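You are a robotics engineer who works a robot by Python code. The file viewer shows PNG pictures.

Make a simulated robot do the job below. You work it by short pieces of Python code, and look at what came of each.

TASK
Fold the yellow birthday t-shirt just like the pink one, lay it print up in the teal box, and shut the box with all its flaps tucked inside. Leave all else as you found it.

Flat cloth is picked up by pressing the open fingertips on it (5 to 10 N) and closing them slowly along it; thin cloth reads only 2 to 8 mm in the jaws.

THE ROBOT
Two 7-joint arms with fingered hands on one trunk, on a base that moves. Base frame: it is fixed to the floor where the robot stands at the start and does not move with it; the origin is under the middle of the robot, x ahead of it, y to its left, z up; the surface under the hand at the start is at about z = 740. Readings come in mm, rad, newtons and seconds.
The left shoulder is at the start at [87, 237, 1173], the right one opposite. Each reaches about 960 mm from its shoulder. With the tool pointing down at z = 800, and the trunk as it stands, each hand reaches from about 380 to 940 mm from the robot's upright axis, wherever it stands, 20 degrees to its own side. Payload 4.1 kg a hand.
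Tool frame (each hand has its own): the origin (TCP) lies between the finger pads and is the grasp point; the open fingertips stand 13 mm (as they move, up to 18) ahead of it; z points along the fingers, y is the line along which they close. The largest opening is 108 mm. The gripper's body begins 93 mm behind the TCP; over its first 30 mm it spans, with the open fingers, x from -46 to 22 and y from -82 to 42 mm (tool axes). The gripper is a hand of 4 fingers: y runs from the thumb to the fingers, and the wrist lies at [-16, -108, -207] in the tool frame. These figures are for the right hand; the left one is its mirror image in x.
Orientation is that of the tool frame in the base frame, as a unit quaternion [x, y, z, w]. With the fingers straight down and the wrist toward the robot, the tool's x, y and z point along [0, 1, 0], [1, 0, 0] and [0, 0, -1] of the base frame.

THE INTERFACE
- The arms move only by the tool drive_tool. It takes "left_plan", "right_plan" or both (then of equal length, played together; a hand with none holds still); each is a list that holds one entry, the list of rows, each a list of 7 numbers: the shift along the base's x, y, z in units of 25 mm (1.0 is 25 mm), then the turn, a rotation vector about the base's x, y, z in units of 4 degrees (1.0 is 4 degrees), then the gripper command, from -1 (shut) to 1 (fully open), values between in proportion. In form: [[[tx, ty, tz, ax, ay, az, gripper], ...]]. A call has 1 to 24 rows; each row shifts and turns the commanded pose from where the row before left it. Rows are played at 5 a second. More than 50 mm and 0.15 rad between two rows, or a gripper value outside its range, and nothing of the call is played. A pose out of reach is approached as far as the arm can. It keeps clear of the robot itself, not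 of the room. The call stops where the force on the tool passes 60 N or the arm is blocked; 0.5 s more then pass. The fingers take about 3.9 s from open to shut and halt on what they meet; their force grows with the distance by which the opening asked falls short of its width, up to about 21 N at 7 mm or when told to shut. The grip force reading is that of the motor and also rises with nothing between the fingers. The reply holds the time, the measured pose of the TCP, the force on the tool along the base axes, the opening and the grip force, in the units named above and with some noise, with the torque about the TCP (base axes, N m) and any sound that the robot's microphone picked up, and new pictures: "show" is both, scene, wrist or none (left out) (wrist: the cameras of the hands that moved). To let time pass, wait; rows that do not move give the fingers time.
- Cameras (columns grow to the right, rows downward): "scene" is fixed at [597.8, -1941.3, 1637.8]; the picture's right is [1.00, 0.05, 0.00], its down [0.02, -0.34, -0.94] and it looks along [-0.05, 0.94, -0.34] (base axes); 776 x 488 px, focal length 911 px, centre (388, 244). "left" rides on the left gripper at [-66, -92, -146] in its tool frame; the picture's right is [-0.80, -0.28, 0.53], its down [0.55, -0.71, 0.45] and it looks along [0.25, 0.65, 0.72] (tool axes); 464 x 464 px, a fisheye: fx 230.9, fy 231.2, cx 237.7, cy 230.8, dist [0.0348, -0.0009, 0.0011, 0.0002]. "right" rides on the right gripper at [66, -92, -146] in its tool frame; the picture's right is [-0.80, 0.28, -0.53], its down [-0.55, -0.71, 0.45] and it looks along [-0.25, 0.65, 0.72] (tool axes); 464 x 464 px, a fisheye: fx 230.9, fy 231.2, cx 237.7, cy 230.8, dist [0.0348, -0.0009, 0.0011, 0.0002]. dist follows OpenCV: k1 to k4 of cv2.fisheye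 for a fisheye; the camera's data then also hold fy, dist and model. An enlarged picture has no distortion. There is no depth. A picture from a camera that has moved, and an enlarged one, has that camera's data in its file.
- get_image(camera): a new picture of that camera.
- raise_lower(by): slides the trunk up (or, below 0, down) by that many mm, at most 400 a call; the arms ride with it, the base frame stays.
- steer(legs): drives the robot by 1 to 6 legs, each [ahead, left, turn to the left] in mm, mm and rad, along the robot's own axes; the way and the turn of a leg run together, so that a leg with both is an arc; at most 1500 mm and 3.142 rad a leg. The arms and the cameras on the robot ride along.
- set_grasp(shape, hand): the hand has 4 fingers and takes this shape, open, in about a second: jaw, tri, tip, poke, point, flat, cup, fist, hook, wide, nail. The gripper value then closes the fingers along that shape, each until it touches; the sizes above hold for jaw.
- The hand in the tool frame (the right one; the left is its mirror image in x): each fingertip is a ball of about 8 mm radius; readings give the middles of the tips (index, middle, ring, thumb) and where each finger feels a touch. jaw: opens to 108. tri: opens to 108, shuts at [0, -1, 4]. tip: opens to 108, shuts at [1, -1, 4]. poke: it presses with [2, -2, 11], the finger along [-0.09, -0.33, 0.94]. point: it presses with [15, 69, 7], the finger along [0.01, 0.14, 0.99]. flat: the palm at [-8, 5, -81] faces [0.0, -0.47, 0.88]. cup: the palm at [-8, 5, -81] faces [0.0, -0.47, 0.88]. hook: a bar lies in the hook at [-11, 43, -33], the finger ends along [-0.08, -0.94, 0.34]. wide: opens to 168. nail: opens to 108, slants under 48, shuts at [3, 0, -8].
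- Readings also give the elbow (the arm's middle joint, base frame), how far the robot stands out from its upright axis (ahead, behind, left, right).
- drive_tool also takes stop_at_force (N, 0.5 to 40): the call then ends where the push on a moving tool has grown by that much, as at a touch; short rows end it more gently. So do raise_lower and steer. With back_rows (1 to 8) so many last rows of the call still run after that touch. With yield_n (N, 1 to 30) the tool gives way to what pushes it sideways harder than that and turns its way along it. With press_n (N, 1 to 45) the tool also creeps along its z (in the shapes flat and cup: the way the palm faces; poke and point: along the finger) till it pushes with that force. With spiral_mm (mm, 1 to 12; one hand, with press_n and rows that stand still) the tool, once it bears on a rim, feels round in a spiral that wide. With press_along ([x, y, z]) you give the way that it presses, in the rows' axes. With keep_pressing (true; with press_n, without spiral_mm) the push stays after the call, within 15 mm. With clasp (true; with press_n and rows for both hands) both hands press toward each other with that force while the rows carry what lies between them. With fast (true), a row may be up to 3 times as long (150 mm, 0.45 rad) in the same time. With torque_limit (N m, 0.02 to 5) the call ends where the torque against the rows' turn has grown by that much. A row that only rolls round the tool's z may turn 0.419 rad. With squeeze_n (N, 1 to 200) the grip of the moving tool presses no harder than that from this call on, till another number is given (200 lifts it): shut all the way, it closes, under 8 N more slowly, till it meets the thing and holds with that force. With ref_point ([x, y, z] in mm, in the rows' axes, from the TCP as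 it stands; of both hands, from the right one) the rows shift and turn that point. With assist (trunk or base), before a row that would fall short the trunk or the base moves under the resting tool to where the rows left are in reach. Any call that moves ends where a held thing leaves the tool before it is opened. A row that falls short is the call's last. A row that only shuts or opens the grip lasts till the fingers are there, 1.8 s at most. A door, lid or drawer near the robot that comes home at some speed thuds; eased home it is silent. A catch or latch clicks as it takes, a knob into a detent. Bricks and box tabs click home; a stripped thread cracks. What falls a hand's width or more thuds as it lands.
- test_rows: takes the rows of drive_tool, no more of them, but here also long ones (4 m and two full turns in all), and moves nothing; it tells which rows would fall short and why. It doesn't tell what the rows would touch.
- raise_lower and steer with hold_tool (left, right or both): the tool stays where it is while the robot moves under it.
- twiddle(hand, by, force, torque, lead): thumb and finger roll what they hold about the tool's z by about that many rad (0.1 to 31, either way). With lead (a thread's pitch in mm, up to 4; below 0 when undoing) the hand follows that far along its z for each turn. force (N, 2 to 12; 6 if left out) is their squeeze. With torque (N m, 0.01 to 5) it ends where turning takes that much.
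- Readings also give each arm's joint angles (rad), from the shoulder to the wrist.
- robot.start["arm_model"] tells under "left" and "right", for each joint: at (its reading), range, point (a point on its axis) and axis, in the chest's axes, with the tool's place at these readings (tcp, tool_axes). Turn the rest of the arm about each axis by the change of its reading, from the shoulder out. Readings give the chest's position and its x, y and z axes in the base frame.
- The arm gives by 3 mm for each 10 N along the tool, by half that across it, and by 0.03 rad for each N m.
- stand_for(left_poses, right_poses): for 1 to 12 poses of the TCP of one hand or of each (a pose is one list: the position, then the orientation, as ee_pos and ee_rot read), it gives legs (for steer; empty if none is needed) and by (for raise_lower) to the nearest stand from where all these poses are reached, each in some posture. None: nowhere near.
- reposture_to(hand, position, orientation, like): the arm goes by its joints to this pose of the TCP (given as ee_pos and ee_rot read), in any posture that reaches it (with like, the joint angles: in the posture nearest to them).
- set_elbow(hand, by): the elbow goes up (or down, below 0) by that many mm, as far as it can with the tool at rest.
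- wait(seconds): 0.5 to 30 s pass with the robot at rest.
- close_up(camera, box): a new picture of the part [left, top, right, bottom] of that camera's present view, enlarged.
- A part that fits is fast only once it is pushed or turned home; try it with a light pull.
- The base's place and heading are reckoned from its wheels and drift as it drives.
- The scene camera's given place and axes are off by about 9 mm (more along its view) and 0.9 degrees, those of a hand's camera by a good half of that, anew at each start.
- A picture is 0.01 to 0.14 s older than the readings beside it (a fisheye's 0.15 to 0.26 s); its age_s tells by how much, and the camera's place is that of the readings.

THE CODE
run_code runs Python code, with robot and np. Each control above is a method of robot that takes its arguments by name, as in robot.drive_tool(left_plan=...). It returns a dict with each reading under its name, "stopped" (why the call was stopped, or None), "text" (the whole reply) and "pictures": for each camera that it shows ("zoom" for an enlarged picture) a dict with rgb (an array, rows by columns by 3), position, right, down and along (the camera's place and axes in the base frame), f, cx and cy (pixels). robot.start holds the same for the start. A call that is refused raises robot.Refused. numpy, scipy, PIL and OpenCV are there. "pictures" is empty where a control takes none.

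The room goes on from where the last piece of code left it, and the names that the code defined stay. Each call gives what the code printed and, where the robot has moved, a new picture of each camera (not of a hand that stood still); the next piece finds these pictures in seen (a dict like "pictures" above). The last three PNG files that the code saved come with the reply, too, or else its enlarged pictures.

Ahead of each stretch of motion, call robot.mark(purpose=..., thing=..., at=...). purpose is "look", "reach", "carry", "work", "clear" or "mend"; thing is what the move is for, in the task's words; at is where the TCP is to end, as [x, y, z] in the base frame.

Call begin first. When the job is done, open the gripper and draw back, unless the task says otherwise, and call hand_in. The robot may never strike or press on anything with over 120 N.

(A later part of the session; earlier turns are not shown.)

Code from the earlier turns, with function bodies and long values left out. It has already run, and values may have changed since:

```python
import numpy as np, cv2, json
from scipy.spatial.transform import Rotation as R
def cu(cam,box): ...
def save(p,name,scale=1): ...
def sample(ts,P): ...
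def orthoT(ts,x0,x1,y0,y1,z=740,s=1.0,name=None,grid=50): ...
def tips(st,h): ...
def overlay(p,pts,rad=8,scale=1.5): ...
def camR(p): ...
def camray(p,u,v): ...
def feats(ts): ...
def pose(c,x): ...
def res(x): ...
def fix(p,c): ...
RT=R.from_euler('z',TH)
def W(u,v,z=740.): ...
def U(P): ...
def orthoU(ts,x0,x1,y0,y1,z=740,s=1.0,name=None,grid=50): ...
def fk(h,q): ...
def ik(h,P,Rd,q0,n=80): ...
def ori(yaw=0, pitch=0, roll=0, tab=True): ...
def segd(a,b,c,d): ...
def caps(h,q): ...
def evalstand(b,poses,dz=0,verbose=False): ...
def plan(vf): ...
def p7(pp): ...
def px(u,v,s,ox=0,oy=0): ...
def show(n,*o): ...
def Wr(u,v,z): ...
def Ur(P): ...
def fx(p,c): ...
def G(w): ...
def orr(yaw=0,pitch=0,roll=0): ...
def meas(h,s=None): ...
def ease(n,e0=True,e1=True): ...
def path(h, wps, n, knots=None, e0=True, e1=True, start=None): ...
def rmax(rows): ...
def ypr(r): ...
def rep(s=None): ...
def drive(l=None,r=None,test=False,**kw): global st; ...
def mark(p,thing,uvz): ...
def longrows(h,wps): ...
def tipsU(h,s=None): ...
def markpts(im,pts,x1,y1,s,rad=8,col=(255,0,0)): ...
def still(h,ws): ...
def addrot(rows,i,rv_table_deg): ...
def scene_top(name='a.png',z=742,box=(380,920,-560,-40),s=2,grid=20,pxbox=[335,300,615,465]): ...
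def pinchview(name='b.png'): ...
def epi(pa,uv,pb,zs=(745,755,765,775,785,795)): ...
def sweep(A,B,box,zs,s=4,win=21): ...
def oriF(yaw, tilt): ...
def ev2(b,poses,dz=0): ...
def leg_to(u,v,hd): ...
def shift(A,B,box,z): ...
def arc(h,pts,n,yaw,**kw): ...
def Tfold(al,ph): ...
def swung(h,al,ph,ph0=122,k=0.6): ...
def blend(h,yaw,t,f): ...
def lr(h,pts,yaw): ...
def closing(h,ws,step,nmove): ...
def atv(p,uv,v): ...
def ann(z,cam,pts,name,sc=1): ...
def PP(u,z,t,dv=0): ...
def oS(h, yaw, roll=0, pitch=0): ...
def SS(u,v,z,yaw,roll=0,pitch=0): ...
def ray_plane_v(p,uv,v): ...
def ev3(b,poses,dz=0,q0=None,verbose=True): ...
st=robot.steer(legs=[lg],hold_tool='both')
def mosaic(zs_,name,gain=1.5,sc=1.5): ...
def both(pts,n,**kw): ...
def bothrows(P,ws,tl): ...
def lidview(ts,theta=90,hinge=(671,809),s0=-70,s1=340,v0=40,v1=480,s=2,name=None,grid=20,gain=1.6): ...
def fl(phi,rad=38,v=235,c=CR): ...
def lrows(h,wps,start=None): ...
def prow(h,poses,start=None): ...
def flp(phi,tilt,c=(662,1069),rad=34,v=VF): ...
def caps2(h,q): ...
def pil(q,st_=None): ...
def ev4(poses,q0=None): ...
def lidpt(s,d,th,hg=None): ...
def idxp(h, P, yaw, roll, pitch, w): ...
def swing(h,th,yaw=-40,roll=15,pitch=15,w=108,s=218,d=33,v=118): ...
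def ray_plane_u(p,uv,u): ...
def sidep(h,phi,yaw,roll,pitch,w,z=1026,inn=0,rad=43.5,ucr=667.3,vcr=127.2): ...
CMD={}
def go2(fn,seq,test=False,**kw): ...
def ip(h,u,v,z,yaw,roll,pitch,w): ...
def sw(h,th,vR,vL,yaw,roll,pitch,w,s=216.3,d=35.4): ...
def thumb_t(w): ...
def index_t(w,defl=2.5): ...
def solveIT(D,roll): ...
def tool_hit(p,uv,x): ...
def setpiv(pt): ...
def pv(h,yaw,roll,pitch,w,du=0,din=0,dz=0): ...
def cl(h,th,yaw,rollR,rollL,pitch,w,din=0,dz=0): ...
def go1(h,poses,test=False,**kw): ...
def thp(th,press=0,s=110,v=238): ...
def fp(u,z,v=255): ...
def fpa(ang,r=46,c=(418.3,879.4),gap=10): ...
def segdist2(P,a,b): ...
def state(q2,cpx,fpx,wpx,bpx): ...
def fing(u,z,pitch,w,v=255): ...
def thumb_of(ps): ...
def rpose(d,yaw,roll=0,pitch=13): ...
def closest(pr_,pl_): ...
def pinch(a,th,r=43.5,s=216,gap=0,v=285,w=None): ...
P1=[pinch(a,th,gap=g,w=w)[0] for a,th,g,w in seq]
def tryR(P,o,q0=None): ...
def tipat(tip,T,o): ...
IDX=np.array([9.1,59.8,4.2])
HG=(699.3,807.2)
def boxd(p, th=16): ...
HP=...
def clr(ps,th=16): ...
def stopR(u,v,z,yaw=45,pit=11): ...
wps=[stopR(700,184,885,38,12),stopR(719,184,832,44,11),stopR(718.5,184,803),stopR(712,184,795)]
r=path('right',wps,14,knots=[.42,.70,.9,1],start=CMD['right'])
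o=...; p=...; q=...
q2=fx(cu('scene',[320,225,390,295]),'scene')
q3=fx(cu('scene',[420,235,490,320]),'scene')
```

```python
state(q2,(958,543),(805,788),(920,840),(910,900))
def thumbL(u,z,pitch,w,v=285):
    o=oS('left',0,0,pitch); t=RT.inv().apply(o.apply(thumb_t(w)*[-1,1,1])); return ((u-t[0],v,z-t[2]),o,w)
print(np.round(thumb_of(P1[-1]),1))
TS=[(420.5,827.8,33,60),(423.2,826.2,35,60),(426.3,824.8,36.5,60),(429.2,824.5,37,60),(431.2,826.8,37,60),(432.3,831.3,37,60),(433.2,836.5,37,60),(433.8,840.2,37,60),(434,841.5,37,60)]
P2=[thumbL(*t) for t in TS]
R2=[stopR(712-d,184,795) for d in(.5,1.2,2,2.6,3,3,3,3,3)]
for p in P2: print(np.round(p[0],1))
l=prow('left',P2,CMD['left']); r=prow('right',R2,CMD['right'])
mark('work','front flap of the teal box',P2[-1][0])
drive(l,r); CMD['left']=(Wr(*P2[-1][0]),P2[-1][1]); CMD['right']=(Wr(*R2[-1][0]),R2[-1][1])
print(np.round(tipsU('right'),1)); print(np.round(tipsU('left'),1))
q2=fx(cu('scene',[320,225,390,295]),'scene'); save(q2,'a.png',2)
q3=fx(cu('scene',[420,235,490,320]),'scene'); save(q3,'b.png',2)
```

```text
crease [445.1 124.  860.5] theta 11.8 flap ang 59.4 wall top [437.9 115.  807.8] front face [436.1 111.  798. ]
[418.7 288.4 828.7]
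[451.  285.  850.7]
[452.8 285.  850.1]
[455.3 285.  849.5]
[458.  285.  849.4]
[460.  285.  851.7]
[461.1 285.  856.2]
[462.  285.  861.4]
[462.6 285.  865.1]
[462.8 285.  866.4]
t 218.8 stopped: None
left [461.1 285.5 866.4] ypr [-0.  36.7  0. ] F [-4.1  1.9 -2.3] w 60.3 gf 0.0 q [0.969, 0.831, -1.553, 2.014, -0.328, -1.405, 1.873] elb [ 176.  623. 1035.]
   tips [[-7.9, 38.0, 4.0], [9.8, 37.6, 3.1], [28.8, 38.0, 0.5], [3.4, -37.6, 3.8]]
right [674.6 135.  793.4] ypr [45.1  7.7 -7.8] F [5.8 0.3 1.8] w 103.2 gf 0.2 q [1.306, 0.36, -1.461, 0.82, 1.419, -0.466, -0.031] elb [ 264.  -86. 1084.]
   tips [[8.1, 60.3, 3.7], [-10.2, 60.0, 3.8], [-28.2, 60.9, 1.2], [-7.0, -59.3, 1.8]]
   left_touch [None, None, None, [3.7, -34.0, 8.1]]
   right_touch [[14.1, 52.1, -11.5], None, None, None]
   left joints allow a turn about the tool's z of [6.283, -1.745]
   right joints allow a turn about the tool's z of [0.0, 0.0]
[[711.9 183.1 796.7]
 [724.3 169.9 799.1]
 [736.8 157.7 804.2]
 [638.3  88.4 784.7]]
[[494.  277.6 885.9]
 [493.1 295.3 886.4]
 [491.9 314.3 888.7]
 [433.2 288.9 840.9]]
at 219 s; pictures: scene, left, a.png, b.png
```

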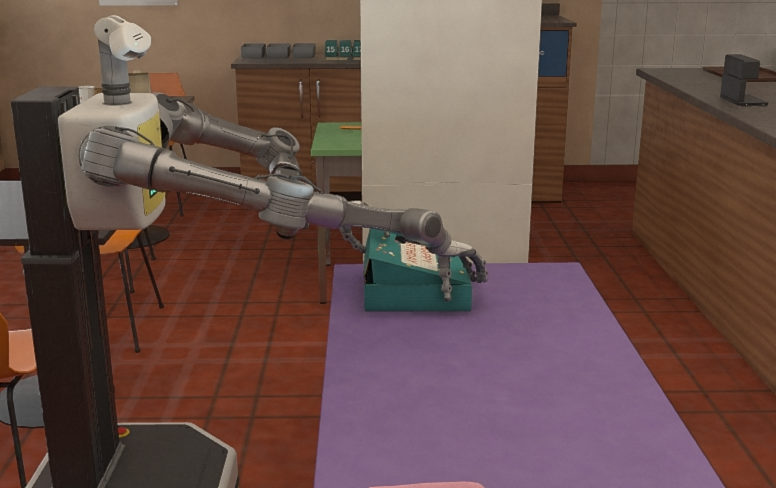

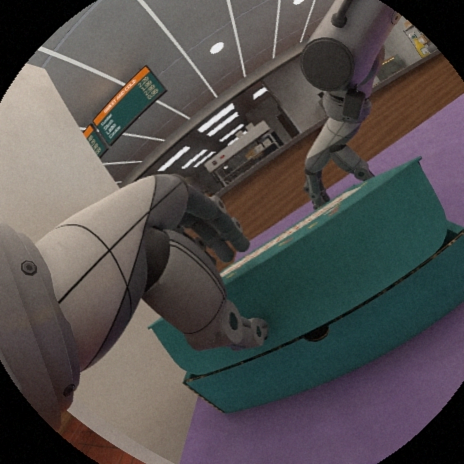

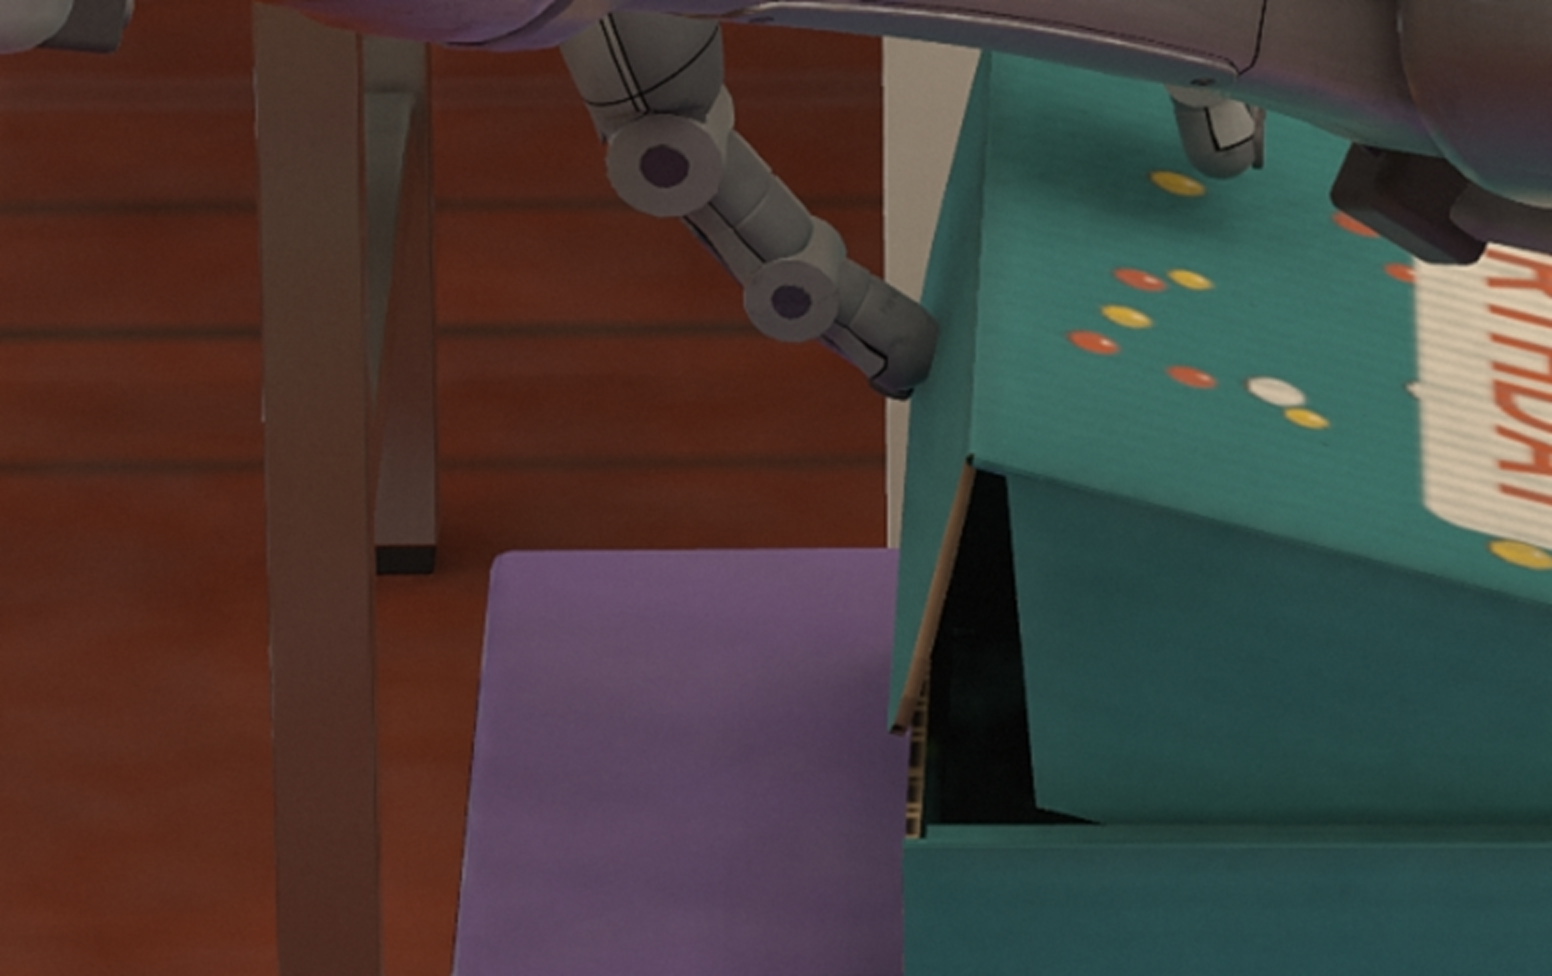

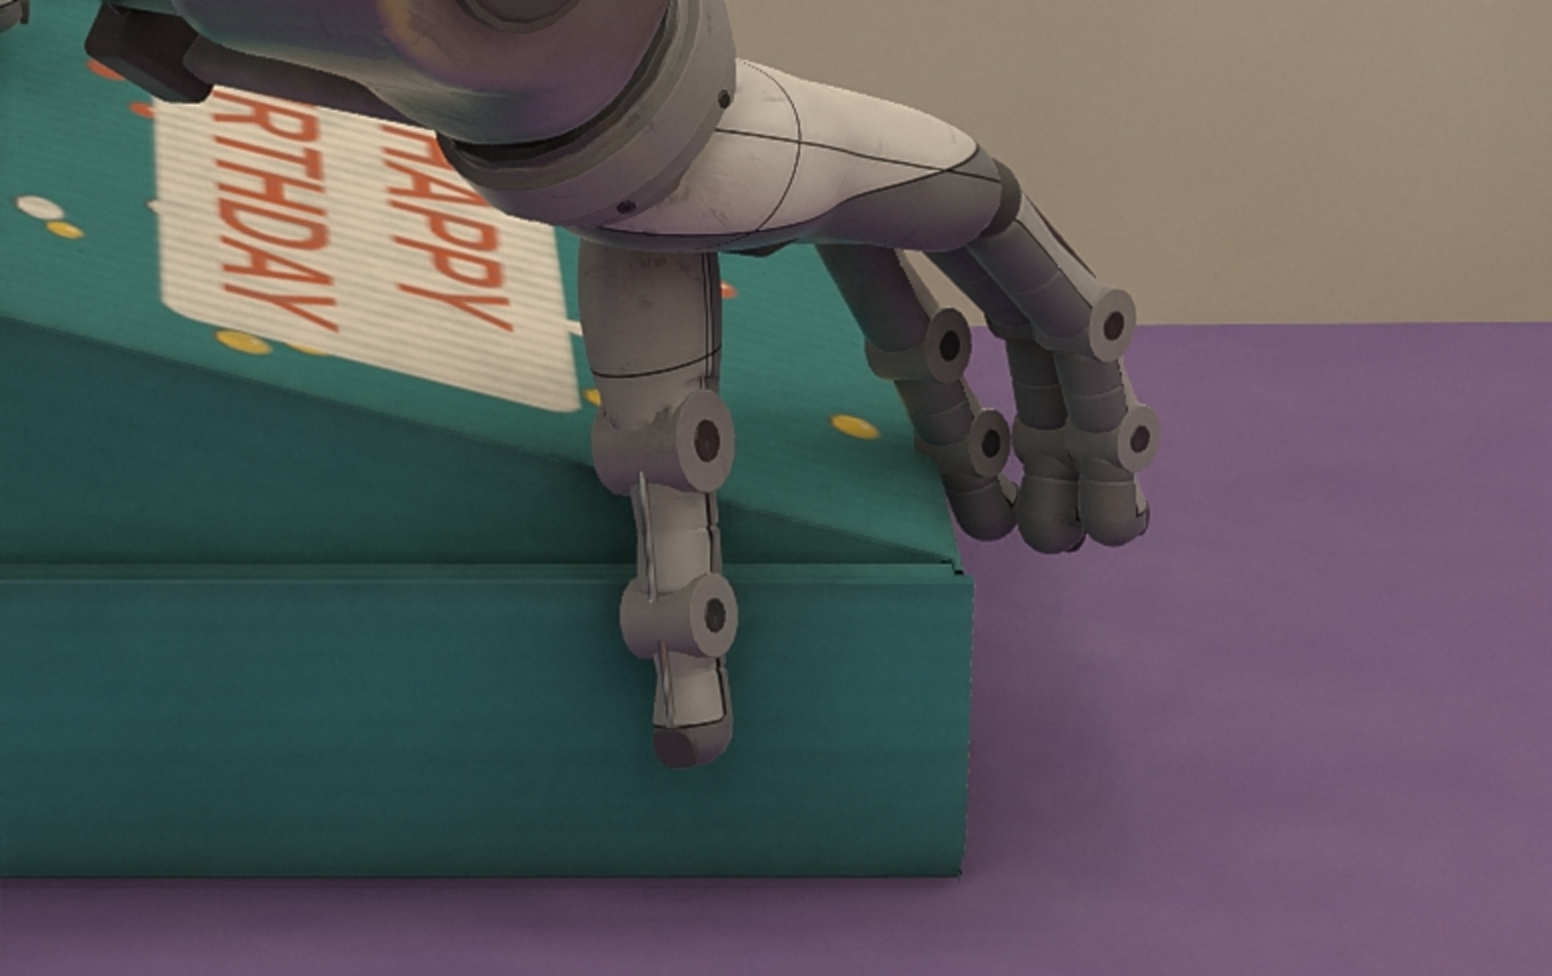

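```python
state(q2,(972,458),(893,730),(914,836),(903,900))
TS=[(436,841.3,37,60),(439.3,840.9,37,60),(442.7,840.4,37,60),(445,840,37,60),(445.8,839.9,37,60)]
P3=[thumbL(*t) for t in TS]
R3=[stopR(709-d,184,795) for d in(.3,.7,1.1,1.4,1.5)]
l=prow('left',P3,CMD['left']); r=prow('right',R3,CMD['right'])
mark('work','front flap of the teal box',P3[-1][0])
drive(l,r); CMD['left']=(Wr(*P3[-1][0]),P3[-1][1]); CMD['right']=(Wr(*R3[-1][0]),R3[-1][1])
print(np.round(tipsU('right'),1)); print(np.round(tipsU('left'),1))
q2=fx(cu('scene',[320,225,390,295]),'scene'); save(q2,'a.png',2)
save(cu('left',[120,270,290,440]),'b.png',2)
save(cu('left',[300,150,464,330]),'c.png',2)
```

```text
crease [447.7 124.  876.5] theta 15.4 flap ang 74.7 wall top [436.9 115.  808.6] front face [434.8 111.  798. ]
t 220.6 stopped: None
left [472.9 285.5 865.8] ypr [-0.  36.7  0. ] F [-5.5  2.7 -1.8] w 60.0 gf 0.0 q [0.972, 0.826, -1.543, 1.976, -0.319, -1.372, 1.873] elb [ 179.  621. 1037.]
   tips [[-7.9, 38.0, 4.0], [9.8, 37.6, 3.1], [28.8, 38.0, 0.5], [4.0, -38.1, 2.4]]
right [673.8 134.6 794.5] ypr [45.   7.8 -7.8] F [ 6.7 -0.1  3. ] w 103.5 gf 0.0 q [1.316, 0.365, -1.497, 0.829, 1.433, -0.447, -0.01] elb [ 265.  -87. 1089.]
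   tips [[7.3, 57.7, 4.9], [-10.2, 60.0, 3.8], [-28.2, 60.9, 1.2], [-7.0, -59.3, 1.8]]
   left_touch [None, None, None, [3.3, -32.9, 5.9]]
   right_touch [[13.2, 51.1, -9.5], None, None, None]
   left joints allow a turn about the tool's z of [6.283, -1.92]
   right joints allow a turn about the tool's z of [0.0, 0.0]
[[710.2 180.2 796.5]
 [723.6 169.3 800.3]
 [736.1 157.1 805.4]
 [637.5  88.  785.6]]
[[505.8 277.6 885.3]
 [504.9 295.3 885.8]
 [503.7 314.3 888.1]
 [443.8 289.5 841.1]]
at 221 s; pictures: scene, left, a.png, b.png, c.png
```

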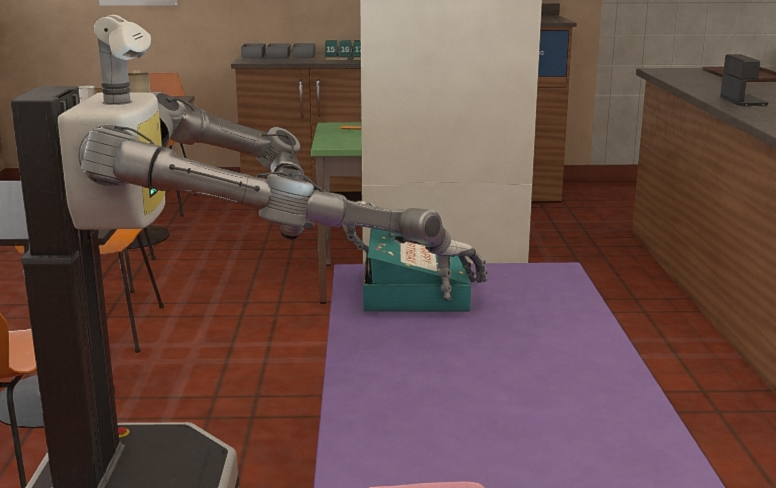

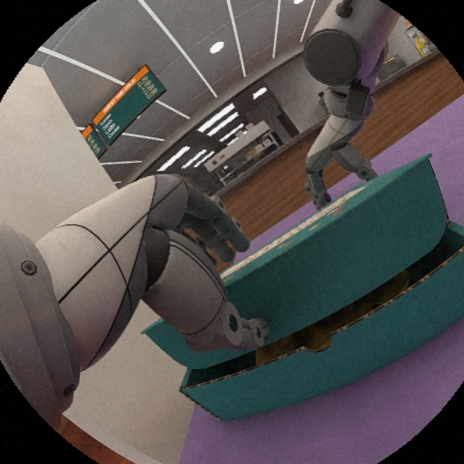

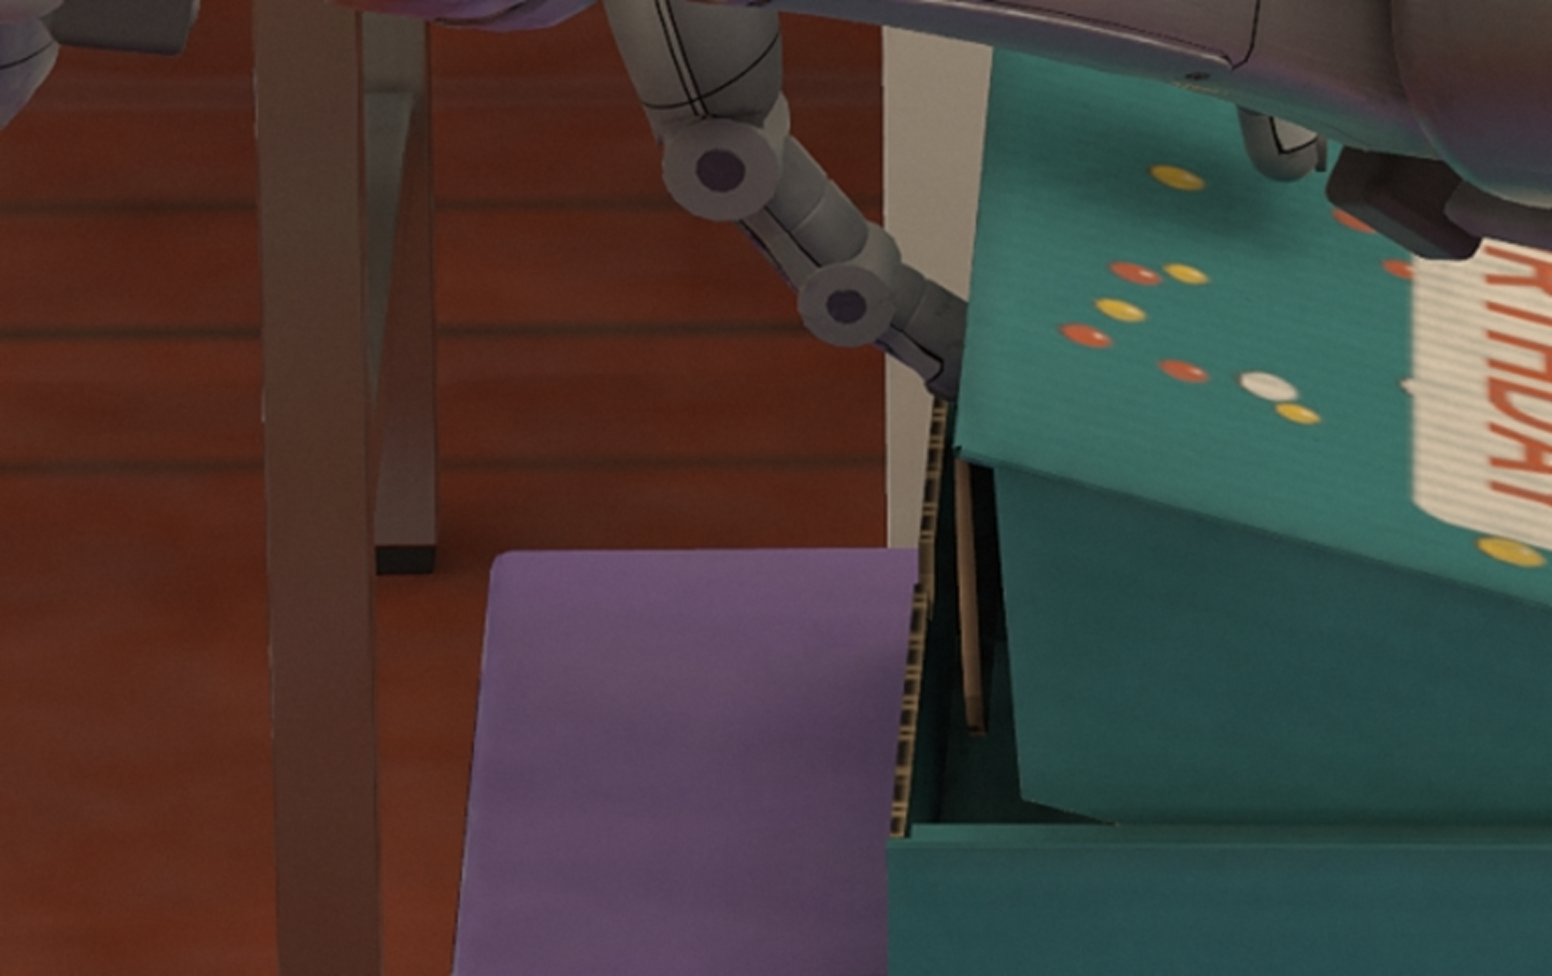

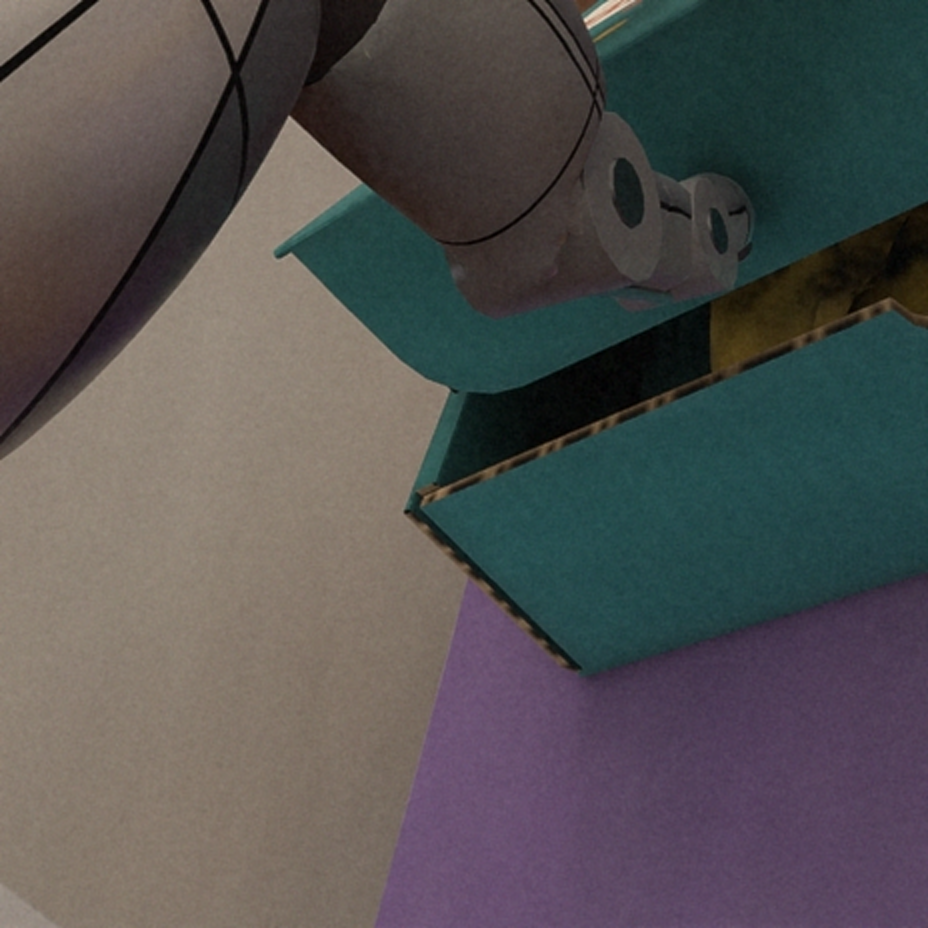

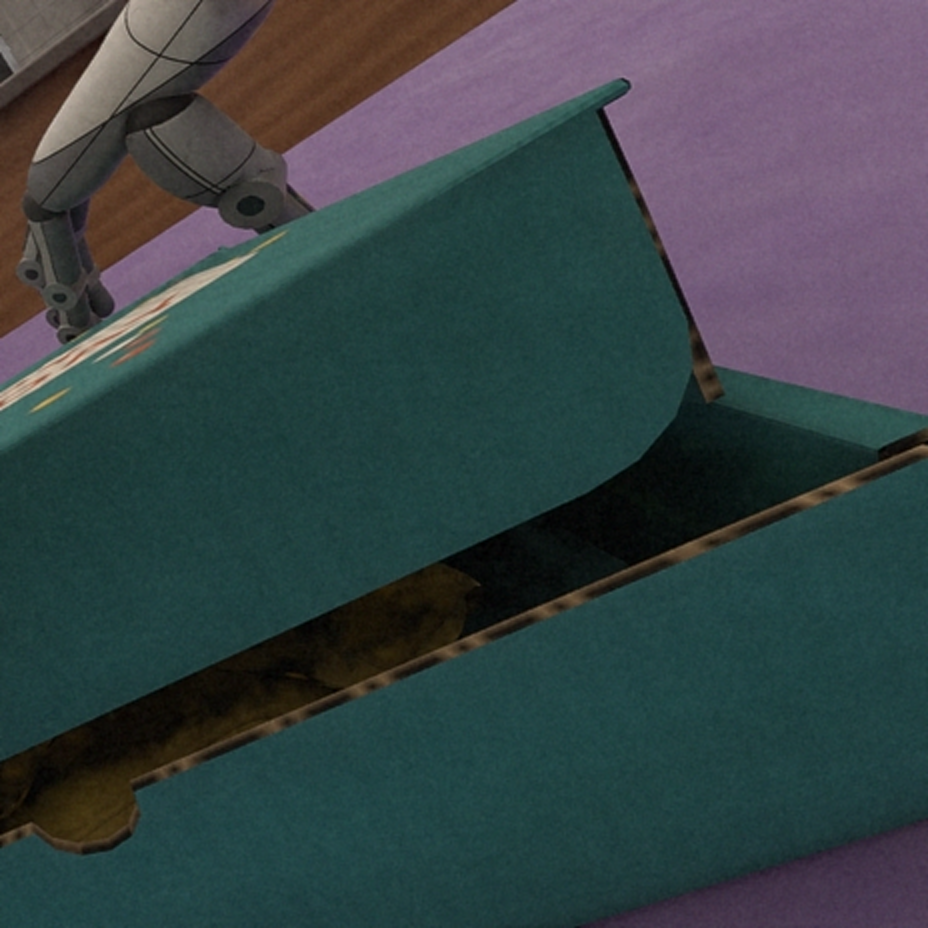

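```python
state(q2,(960,449),(970,733),(898,834),(887,900))
TS=[(445.4,838.6,36.7,60),(444.5,835.3,36,60),(443.3,831,35,60),(442.2,827.2,34,60),(441.4,824.6,33.3,60),(441.1,823.7,33,60)]
P4=[thumbL(*t) for t in TS]
mark('work','lid of the teal box',P4[-1][0])
go1('left',P4)
print(np.round(tipsU('right'),1)); print(np.round(tipsU('left'),1))
q2=fx(cu('scene',[320,225,390,295]),'scene'); save(q2,'a.png',2)
save(cu('left',[120,150,464,440]),'b.png',2)
```

```text
crease [445.6 124.  878.2] theta 15.8 flap ang 92.0 wall top [434. 115. 809.] front face [432.  111.  798.1]
t 222.1 stopped: None
left [470.6 285.5 848.1] ypr [-0.  32.8  0.2] F [-3.2 -1.2  1.1] w 59.2 gf 0.1 q [0.963, 0.819, -1.538, 1.967, -0.258, -1.347, 1.855] elb [ 178.  619. 1033.]
   tips [[-7.9, 38.0, 4.0], [9.8, 37.6, 3.1], [28.8, 38.0, 0.5], [4.7, -36.8, 3.0]]
right [673.5 134.4 794.5] ypr [45.   7.8 -7.8] F [5.7 0.3 3.3] w 104.7 gf 0.1 q [1.316, 0.365, -1.497, 0.831, 1.433, -0.447, -0.01] elb [ 265.  -87. 1089.]
   tips [[9.2, 59.4, 3.8], [-10.2, 60.0, 3.8], [-28.2, 60.9, 1.2], [-7.0, -59.3, 1.8]]
   left_touch [None, None, None, [3.5, -30.9, 5.7]]
   right_touch [[13.1, 50.6, -9.5], None, None, None]
   left joints allow a turn about the tool's z of [6.283, -1.745]
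left dev [-0.9  0.5  1.5] tipsU [[505.0, 278.0, 865.0], [504.0, 295.0, 866.0], [503.0, 314.0, 868.0], [441.0, 290.0, 826.0]]
[[709.5 182.6 797.6]
 [723.3 169.2 800.3]
 [735.8 156.9 805.4]
 [637.1  87.9 785.6]]
[[504.7 277.6 865.3]
 [503.9 295.3 865.9]
 [502.8 314.3 868.3]
 [441.3 290.2 825.7]]
at 222 s; pictures: scene, left, a.png, b.png
```

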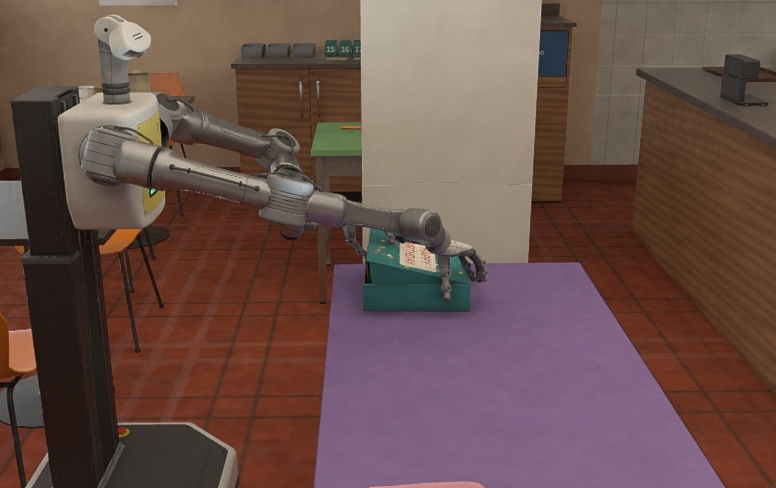

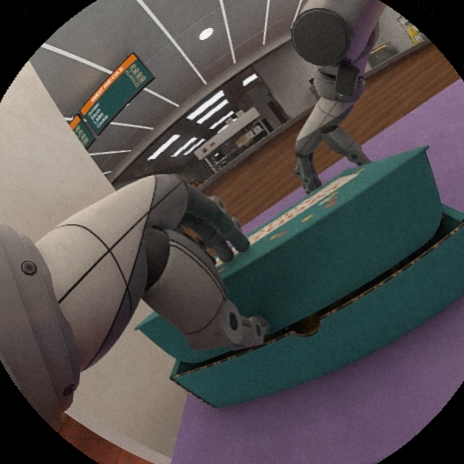

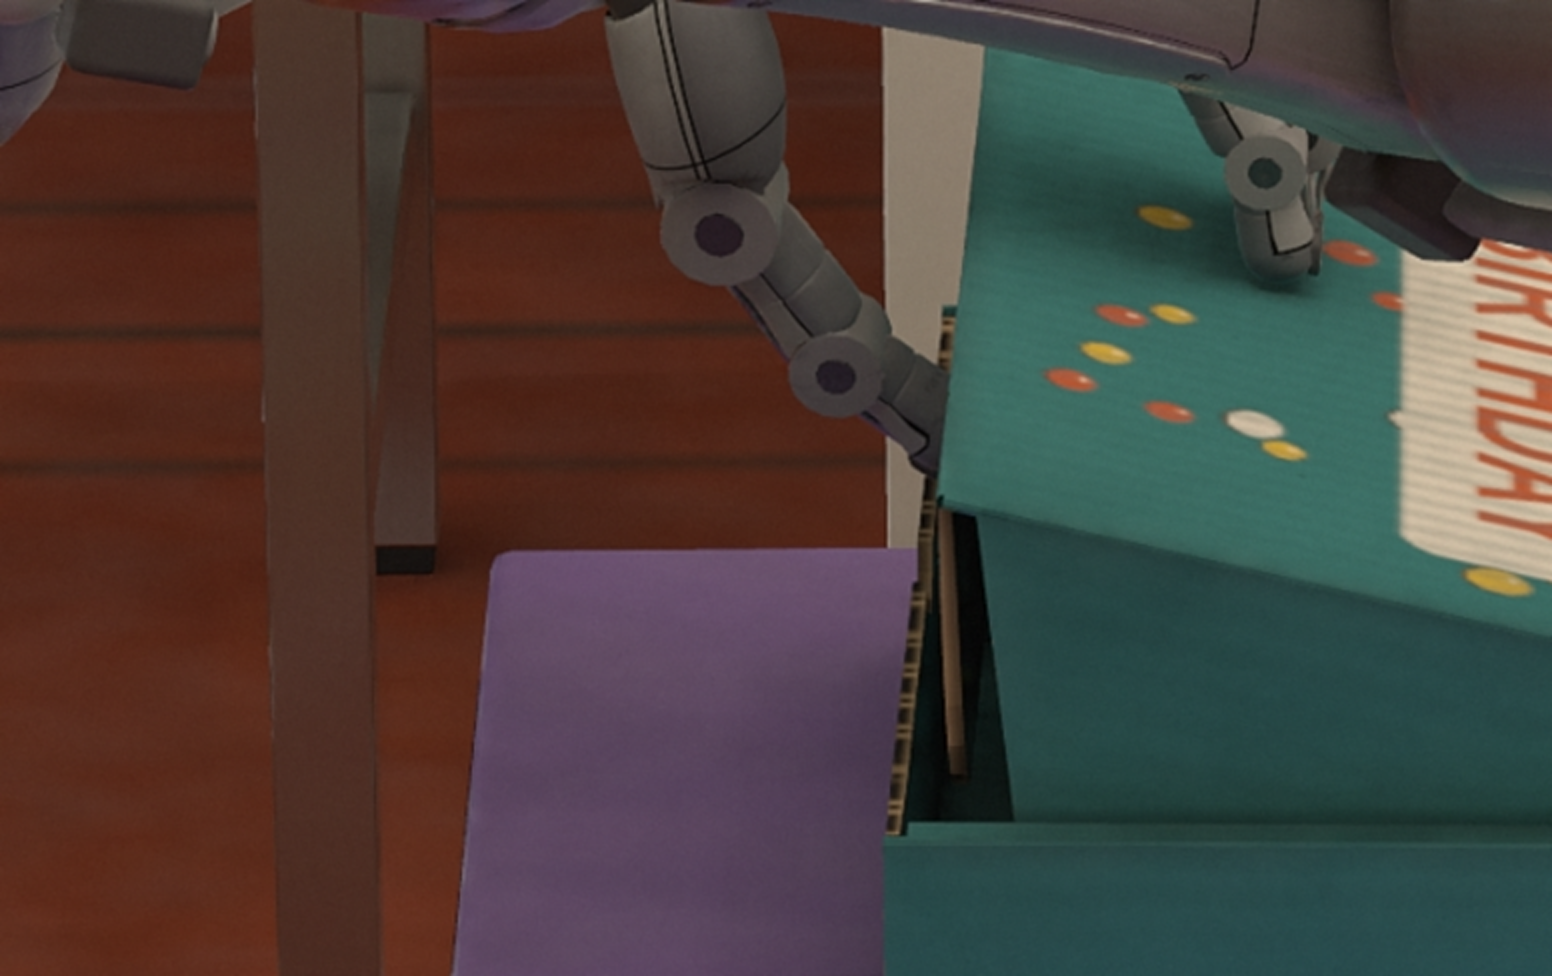

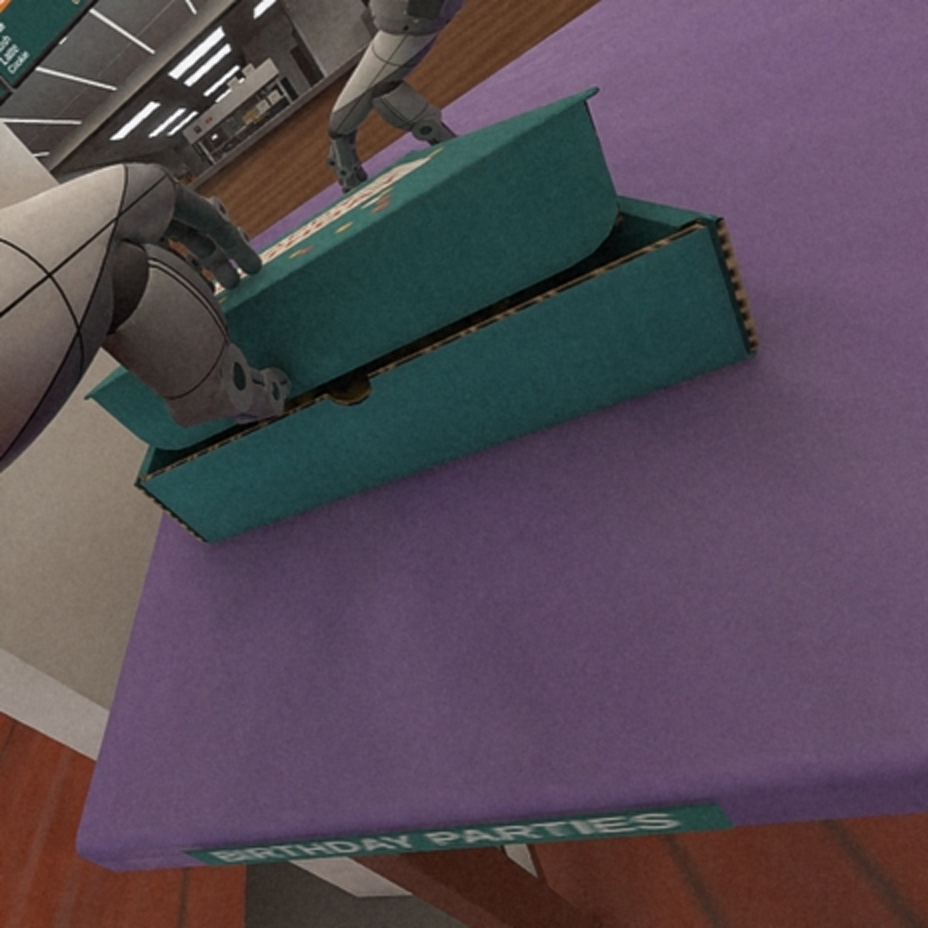

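```python
state(q2,(942,500),(952,773),(895,832),(884,900))
HG=(695.0,807.2)
P5=[thumbL(441.1,823.5,30.5,60),thumbL(440.6,823.3,27,60),thumbL(439,823.2,23.5,60)]+[fing(*t,v=285) for t in[(509,848,18.5,64),(508,843.5,14.5,69.5),(507,838.5,12,75),(506,833.5,11,80.5),(505,828.5,11,84),(504,824,11,84),(503.3,820.3,11,84),(502.8,817.3,11,84),(502.5,815.3,11,84),(502.4,814.3,11,84)]]
for p in P5: print(np.round(p[0],1),np.round(thumb_of(p),1))
l=prow('left',P5,CMD['left']); l+= [[0,0,0,0,0,0,l[-1][6]]]*5
RE=((535,20,955),oS('right',22,0,12),105)
wps=[stopR(715,183,808),stopR(712,170,856,42,11),RE]
rr=path('right',wps,14,knots=[.13,.36,1],start=CMD['right'])
r=[[0,0,0,0,0,0,rr[0][6]]]*4+rr
p,o=CMD['right']
for i,row in enumerate(r):
    p=p+25*np.array(row[:3]); o=R.from_rotvec(np.radians(4*np.array(row[3:6])))*o
    print(i,np.round(Ur(p)+RT.inv().apply(o.apply(IDX))),sorted(clr((Ur(p)+[4,0,0],o),13).items(),key=lambda a:a[1])[:3])
ev4([('mid',stopR(712,170,856,42,11),P5[7]),('end',RE,P5[-1])])
drive(l,r,test=True)
```

```text
crease [442.4 124.  868.6] theta 13.6 flap ang 92.1 wall top [433.5 115.  809.4] front face [431.5 111.  798.1]
[472.5 285.  845. ] [441.1 288.7 823.5]
[473.3 285.  842.9] [440.6 288.7 823.3]
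[472.8 285.  840.7] [439.  288.7 823.2]
[470.  285.  839.2] [433. 289. 824.]
[465.9 285.  836.7] [425.3 289.5 823.5]
[462. 285. 833.] [418.2 289.9 821.1]
[458.3 285.  828.3] [411.6 290.4 816.6]
[455.6 285.  823. ] [407.2 290.7 810.9]
[454.6 285.  818.5] [406.2 290.7 806.4]
[453.9 285.  814.8] [405.5 290.7 802.7]
[453.4 285.  811.8] [405.  290.7 799.7]
[453.1 285.  809.8] [404.7 290.7 797.7]
[453.  285.  808.8] [404.6 290.7 796.7]
0 [708. 184. 795.] [('idx', 0), ('idx2', 0), ('mid', 13)]
1 [708. 184. 795.] [('idx', 0), ('idx2', 0), ('mid', 13)]
2 [708. 184. 795.] [('idx', 0), ('idx2', 0), ('mid', 13)]
3 [708. 184. 795.] [('idx', 0), ('idx2', 0), ('mid', 13)]
4 [711. 184. 798.] [('idx', 3), ('idx2', 4), ('thb', 14)]
5 [714. 183. 804.] [('idx', 6), ('idx2', 11), ('thb', 14)]
6 [715. 182. 817.] [('idx', 9), ('thb', 15), ('idx2', 21)]
7 [714. 177. 834.] [('idx', 22), ('thb', 22), ('mid', 32)]
8 [712. 171. 853.] [('thb', 36), ('idx', 38), ('mid', 46)]
9 [710. 164. 868.] [('thb', 47), ('idx', 53), ('mid', 58)]
10 [703. 154. 883.] [('thb', 59), ('idx', 67), ('mid', 71)]
11 [693. 142. 897.] [('thb', 71), ('idx', 80), ('mid', 84)]
12 [679. 128. 911.] [('thb', 85), ('idx', 91), ('mid', 95)]
13 [661. 112. 925.] [('thb', 98), ('idx', 100), ('mid', 106)]
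14 [640.  94. 937.] [('idx', 110), ('thb', 113), ('mid', 119)]
15 [617.  75. 949.] [('idx', 122), ('thb', 127), ('mid', 132)]
16 [598.  60. 957.] [('idx', 131), ('thb', 139), ('mid', 143)]
17 [587.  51. 962.] [('idx', 137), ('thb', 145), ('mid', 149)]
mid arms 151 pillar 141 | R (0, [1.38, 0.47, -1.52, 0.98, 1.36, -0.49, 0.17]) | L (0, [1.06, 0.83, -1.49, 1.99, 0.26, -1.28, 1.7])
end arms 181 pillar 144 | R (0, [1.29, 1.01, -1.4, 1.89, 0.68, -0.88, 1.11]) | L (0, [1.04, 0.82, -1.5, 1.97, 0.23, -1.27, 1.71])
[(np.float64(6.0), np.float64(0.087)), (np.float64(32.4), np.float64(0.044))]
every row is in reach
left fingertips at the last pose, as now bent (base frame): [[467.0, 316.0, 812.0], [466.0, 334.0, 812.0], [464.0, 352.0, 815.0], [392.0, 323.0, 799.0]]
right fingertips at the last pose, as now bent (base frame): [[579.0, 97.0, 963.0], [587.0, 80.0, 965.0], [595.0, 64.0, 969.0], [480.0, 30.0, 943.0]]
at 222 s; pictures: scene
```

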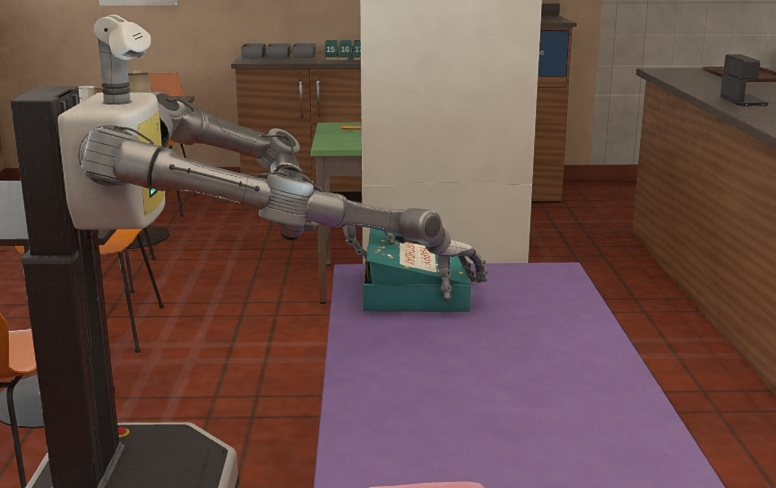

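```python
mark('work','lid of the teal box',P5[5][0])
go1('left',P5[:6])
print(np.round(tipsU('right'),1)); print(np.round(tipsU('left'),1))
q2=fx(cu('scene',[320,225,390,295]),'scene'); save(q2,'a.png',2)
save(cu('left',[120,150,464,440]),'b.png',2)
```

```text
t 224.1 stopped: None
left [461.7 285.  834.3] ypr [-0.1 12.1  0.3] F [-0.4  0.3  0.4] w 73.4 gf 0.0 q [1.087, 0.845, -1.501, 2.009, 0.257, -1.295, 1.712] elb [ 198.  616. 1075.]
   tips [[-7.9, 43.2, 3.8], [10.5, 44.3, 3.7], [27.7, 39.6, 1.3], [4.4, -45.3, 3.6]]
right [672.4 135.1 792.9] ypr [45.5  7.6 -7.7] F [1.6 0.3 1.1] w 104.7 gf 0.1 q [1.316, 0.368, -1.497, 0.84, 1.433, -0.45, -0.012] elb [ 265.  -88. 1087.]
   tips [[10.3, 59.5, 4.3], [-10.2, 60.0, 3.8], [-28.2, 60.9, 1.2], [-7.0, -59.3, 1.8]]
   left_touch [None, [10.6, 42.8, 12.8], None, None]
   right_touch [[16.0, 48.0, -11.7], None, None, None]
   left joints allow a turn about the tool's z of [6.283, -1.571]
left dev [-0.3 -0.   1.3] tipsU [[505.0, 277.0, 840.0], [506.0, 295.0, 840.0], [501.0, 313.0, 841.0], [418.0, 289.0, 821.0]]
[[707.4 184.4 795.2]
 [721.9 170.3 798.5]
 [734.5 158.2 803.6]
 [636.3  88.2 784.2]]
[[504.7 277.  839.6]
 [505.8 295.4 840. ]
 [500.7 312.6 841.5]
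 [418.1 289.4 821.3]]
at 224 s; pictures: scene, left, a.png, b.png
```

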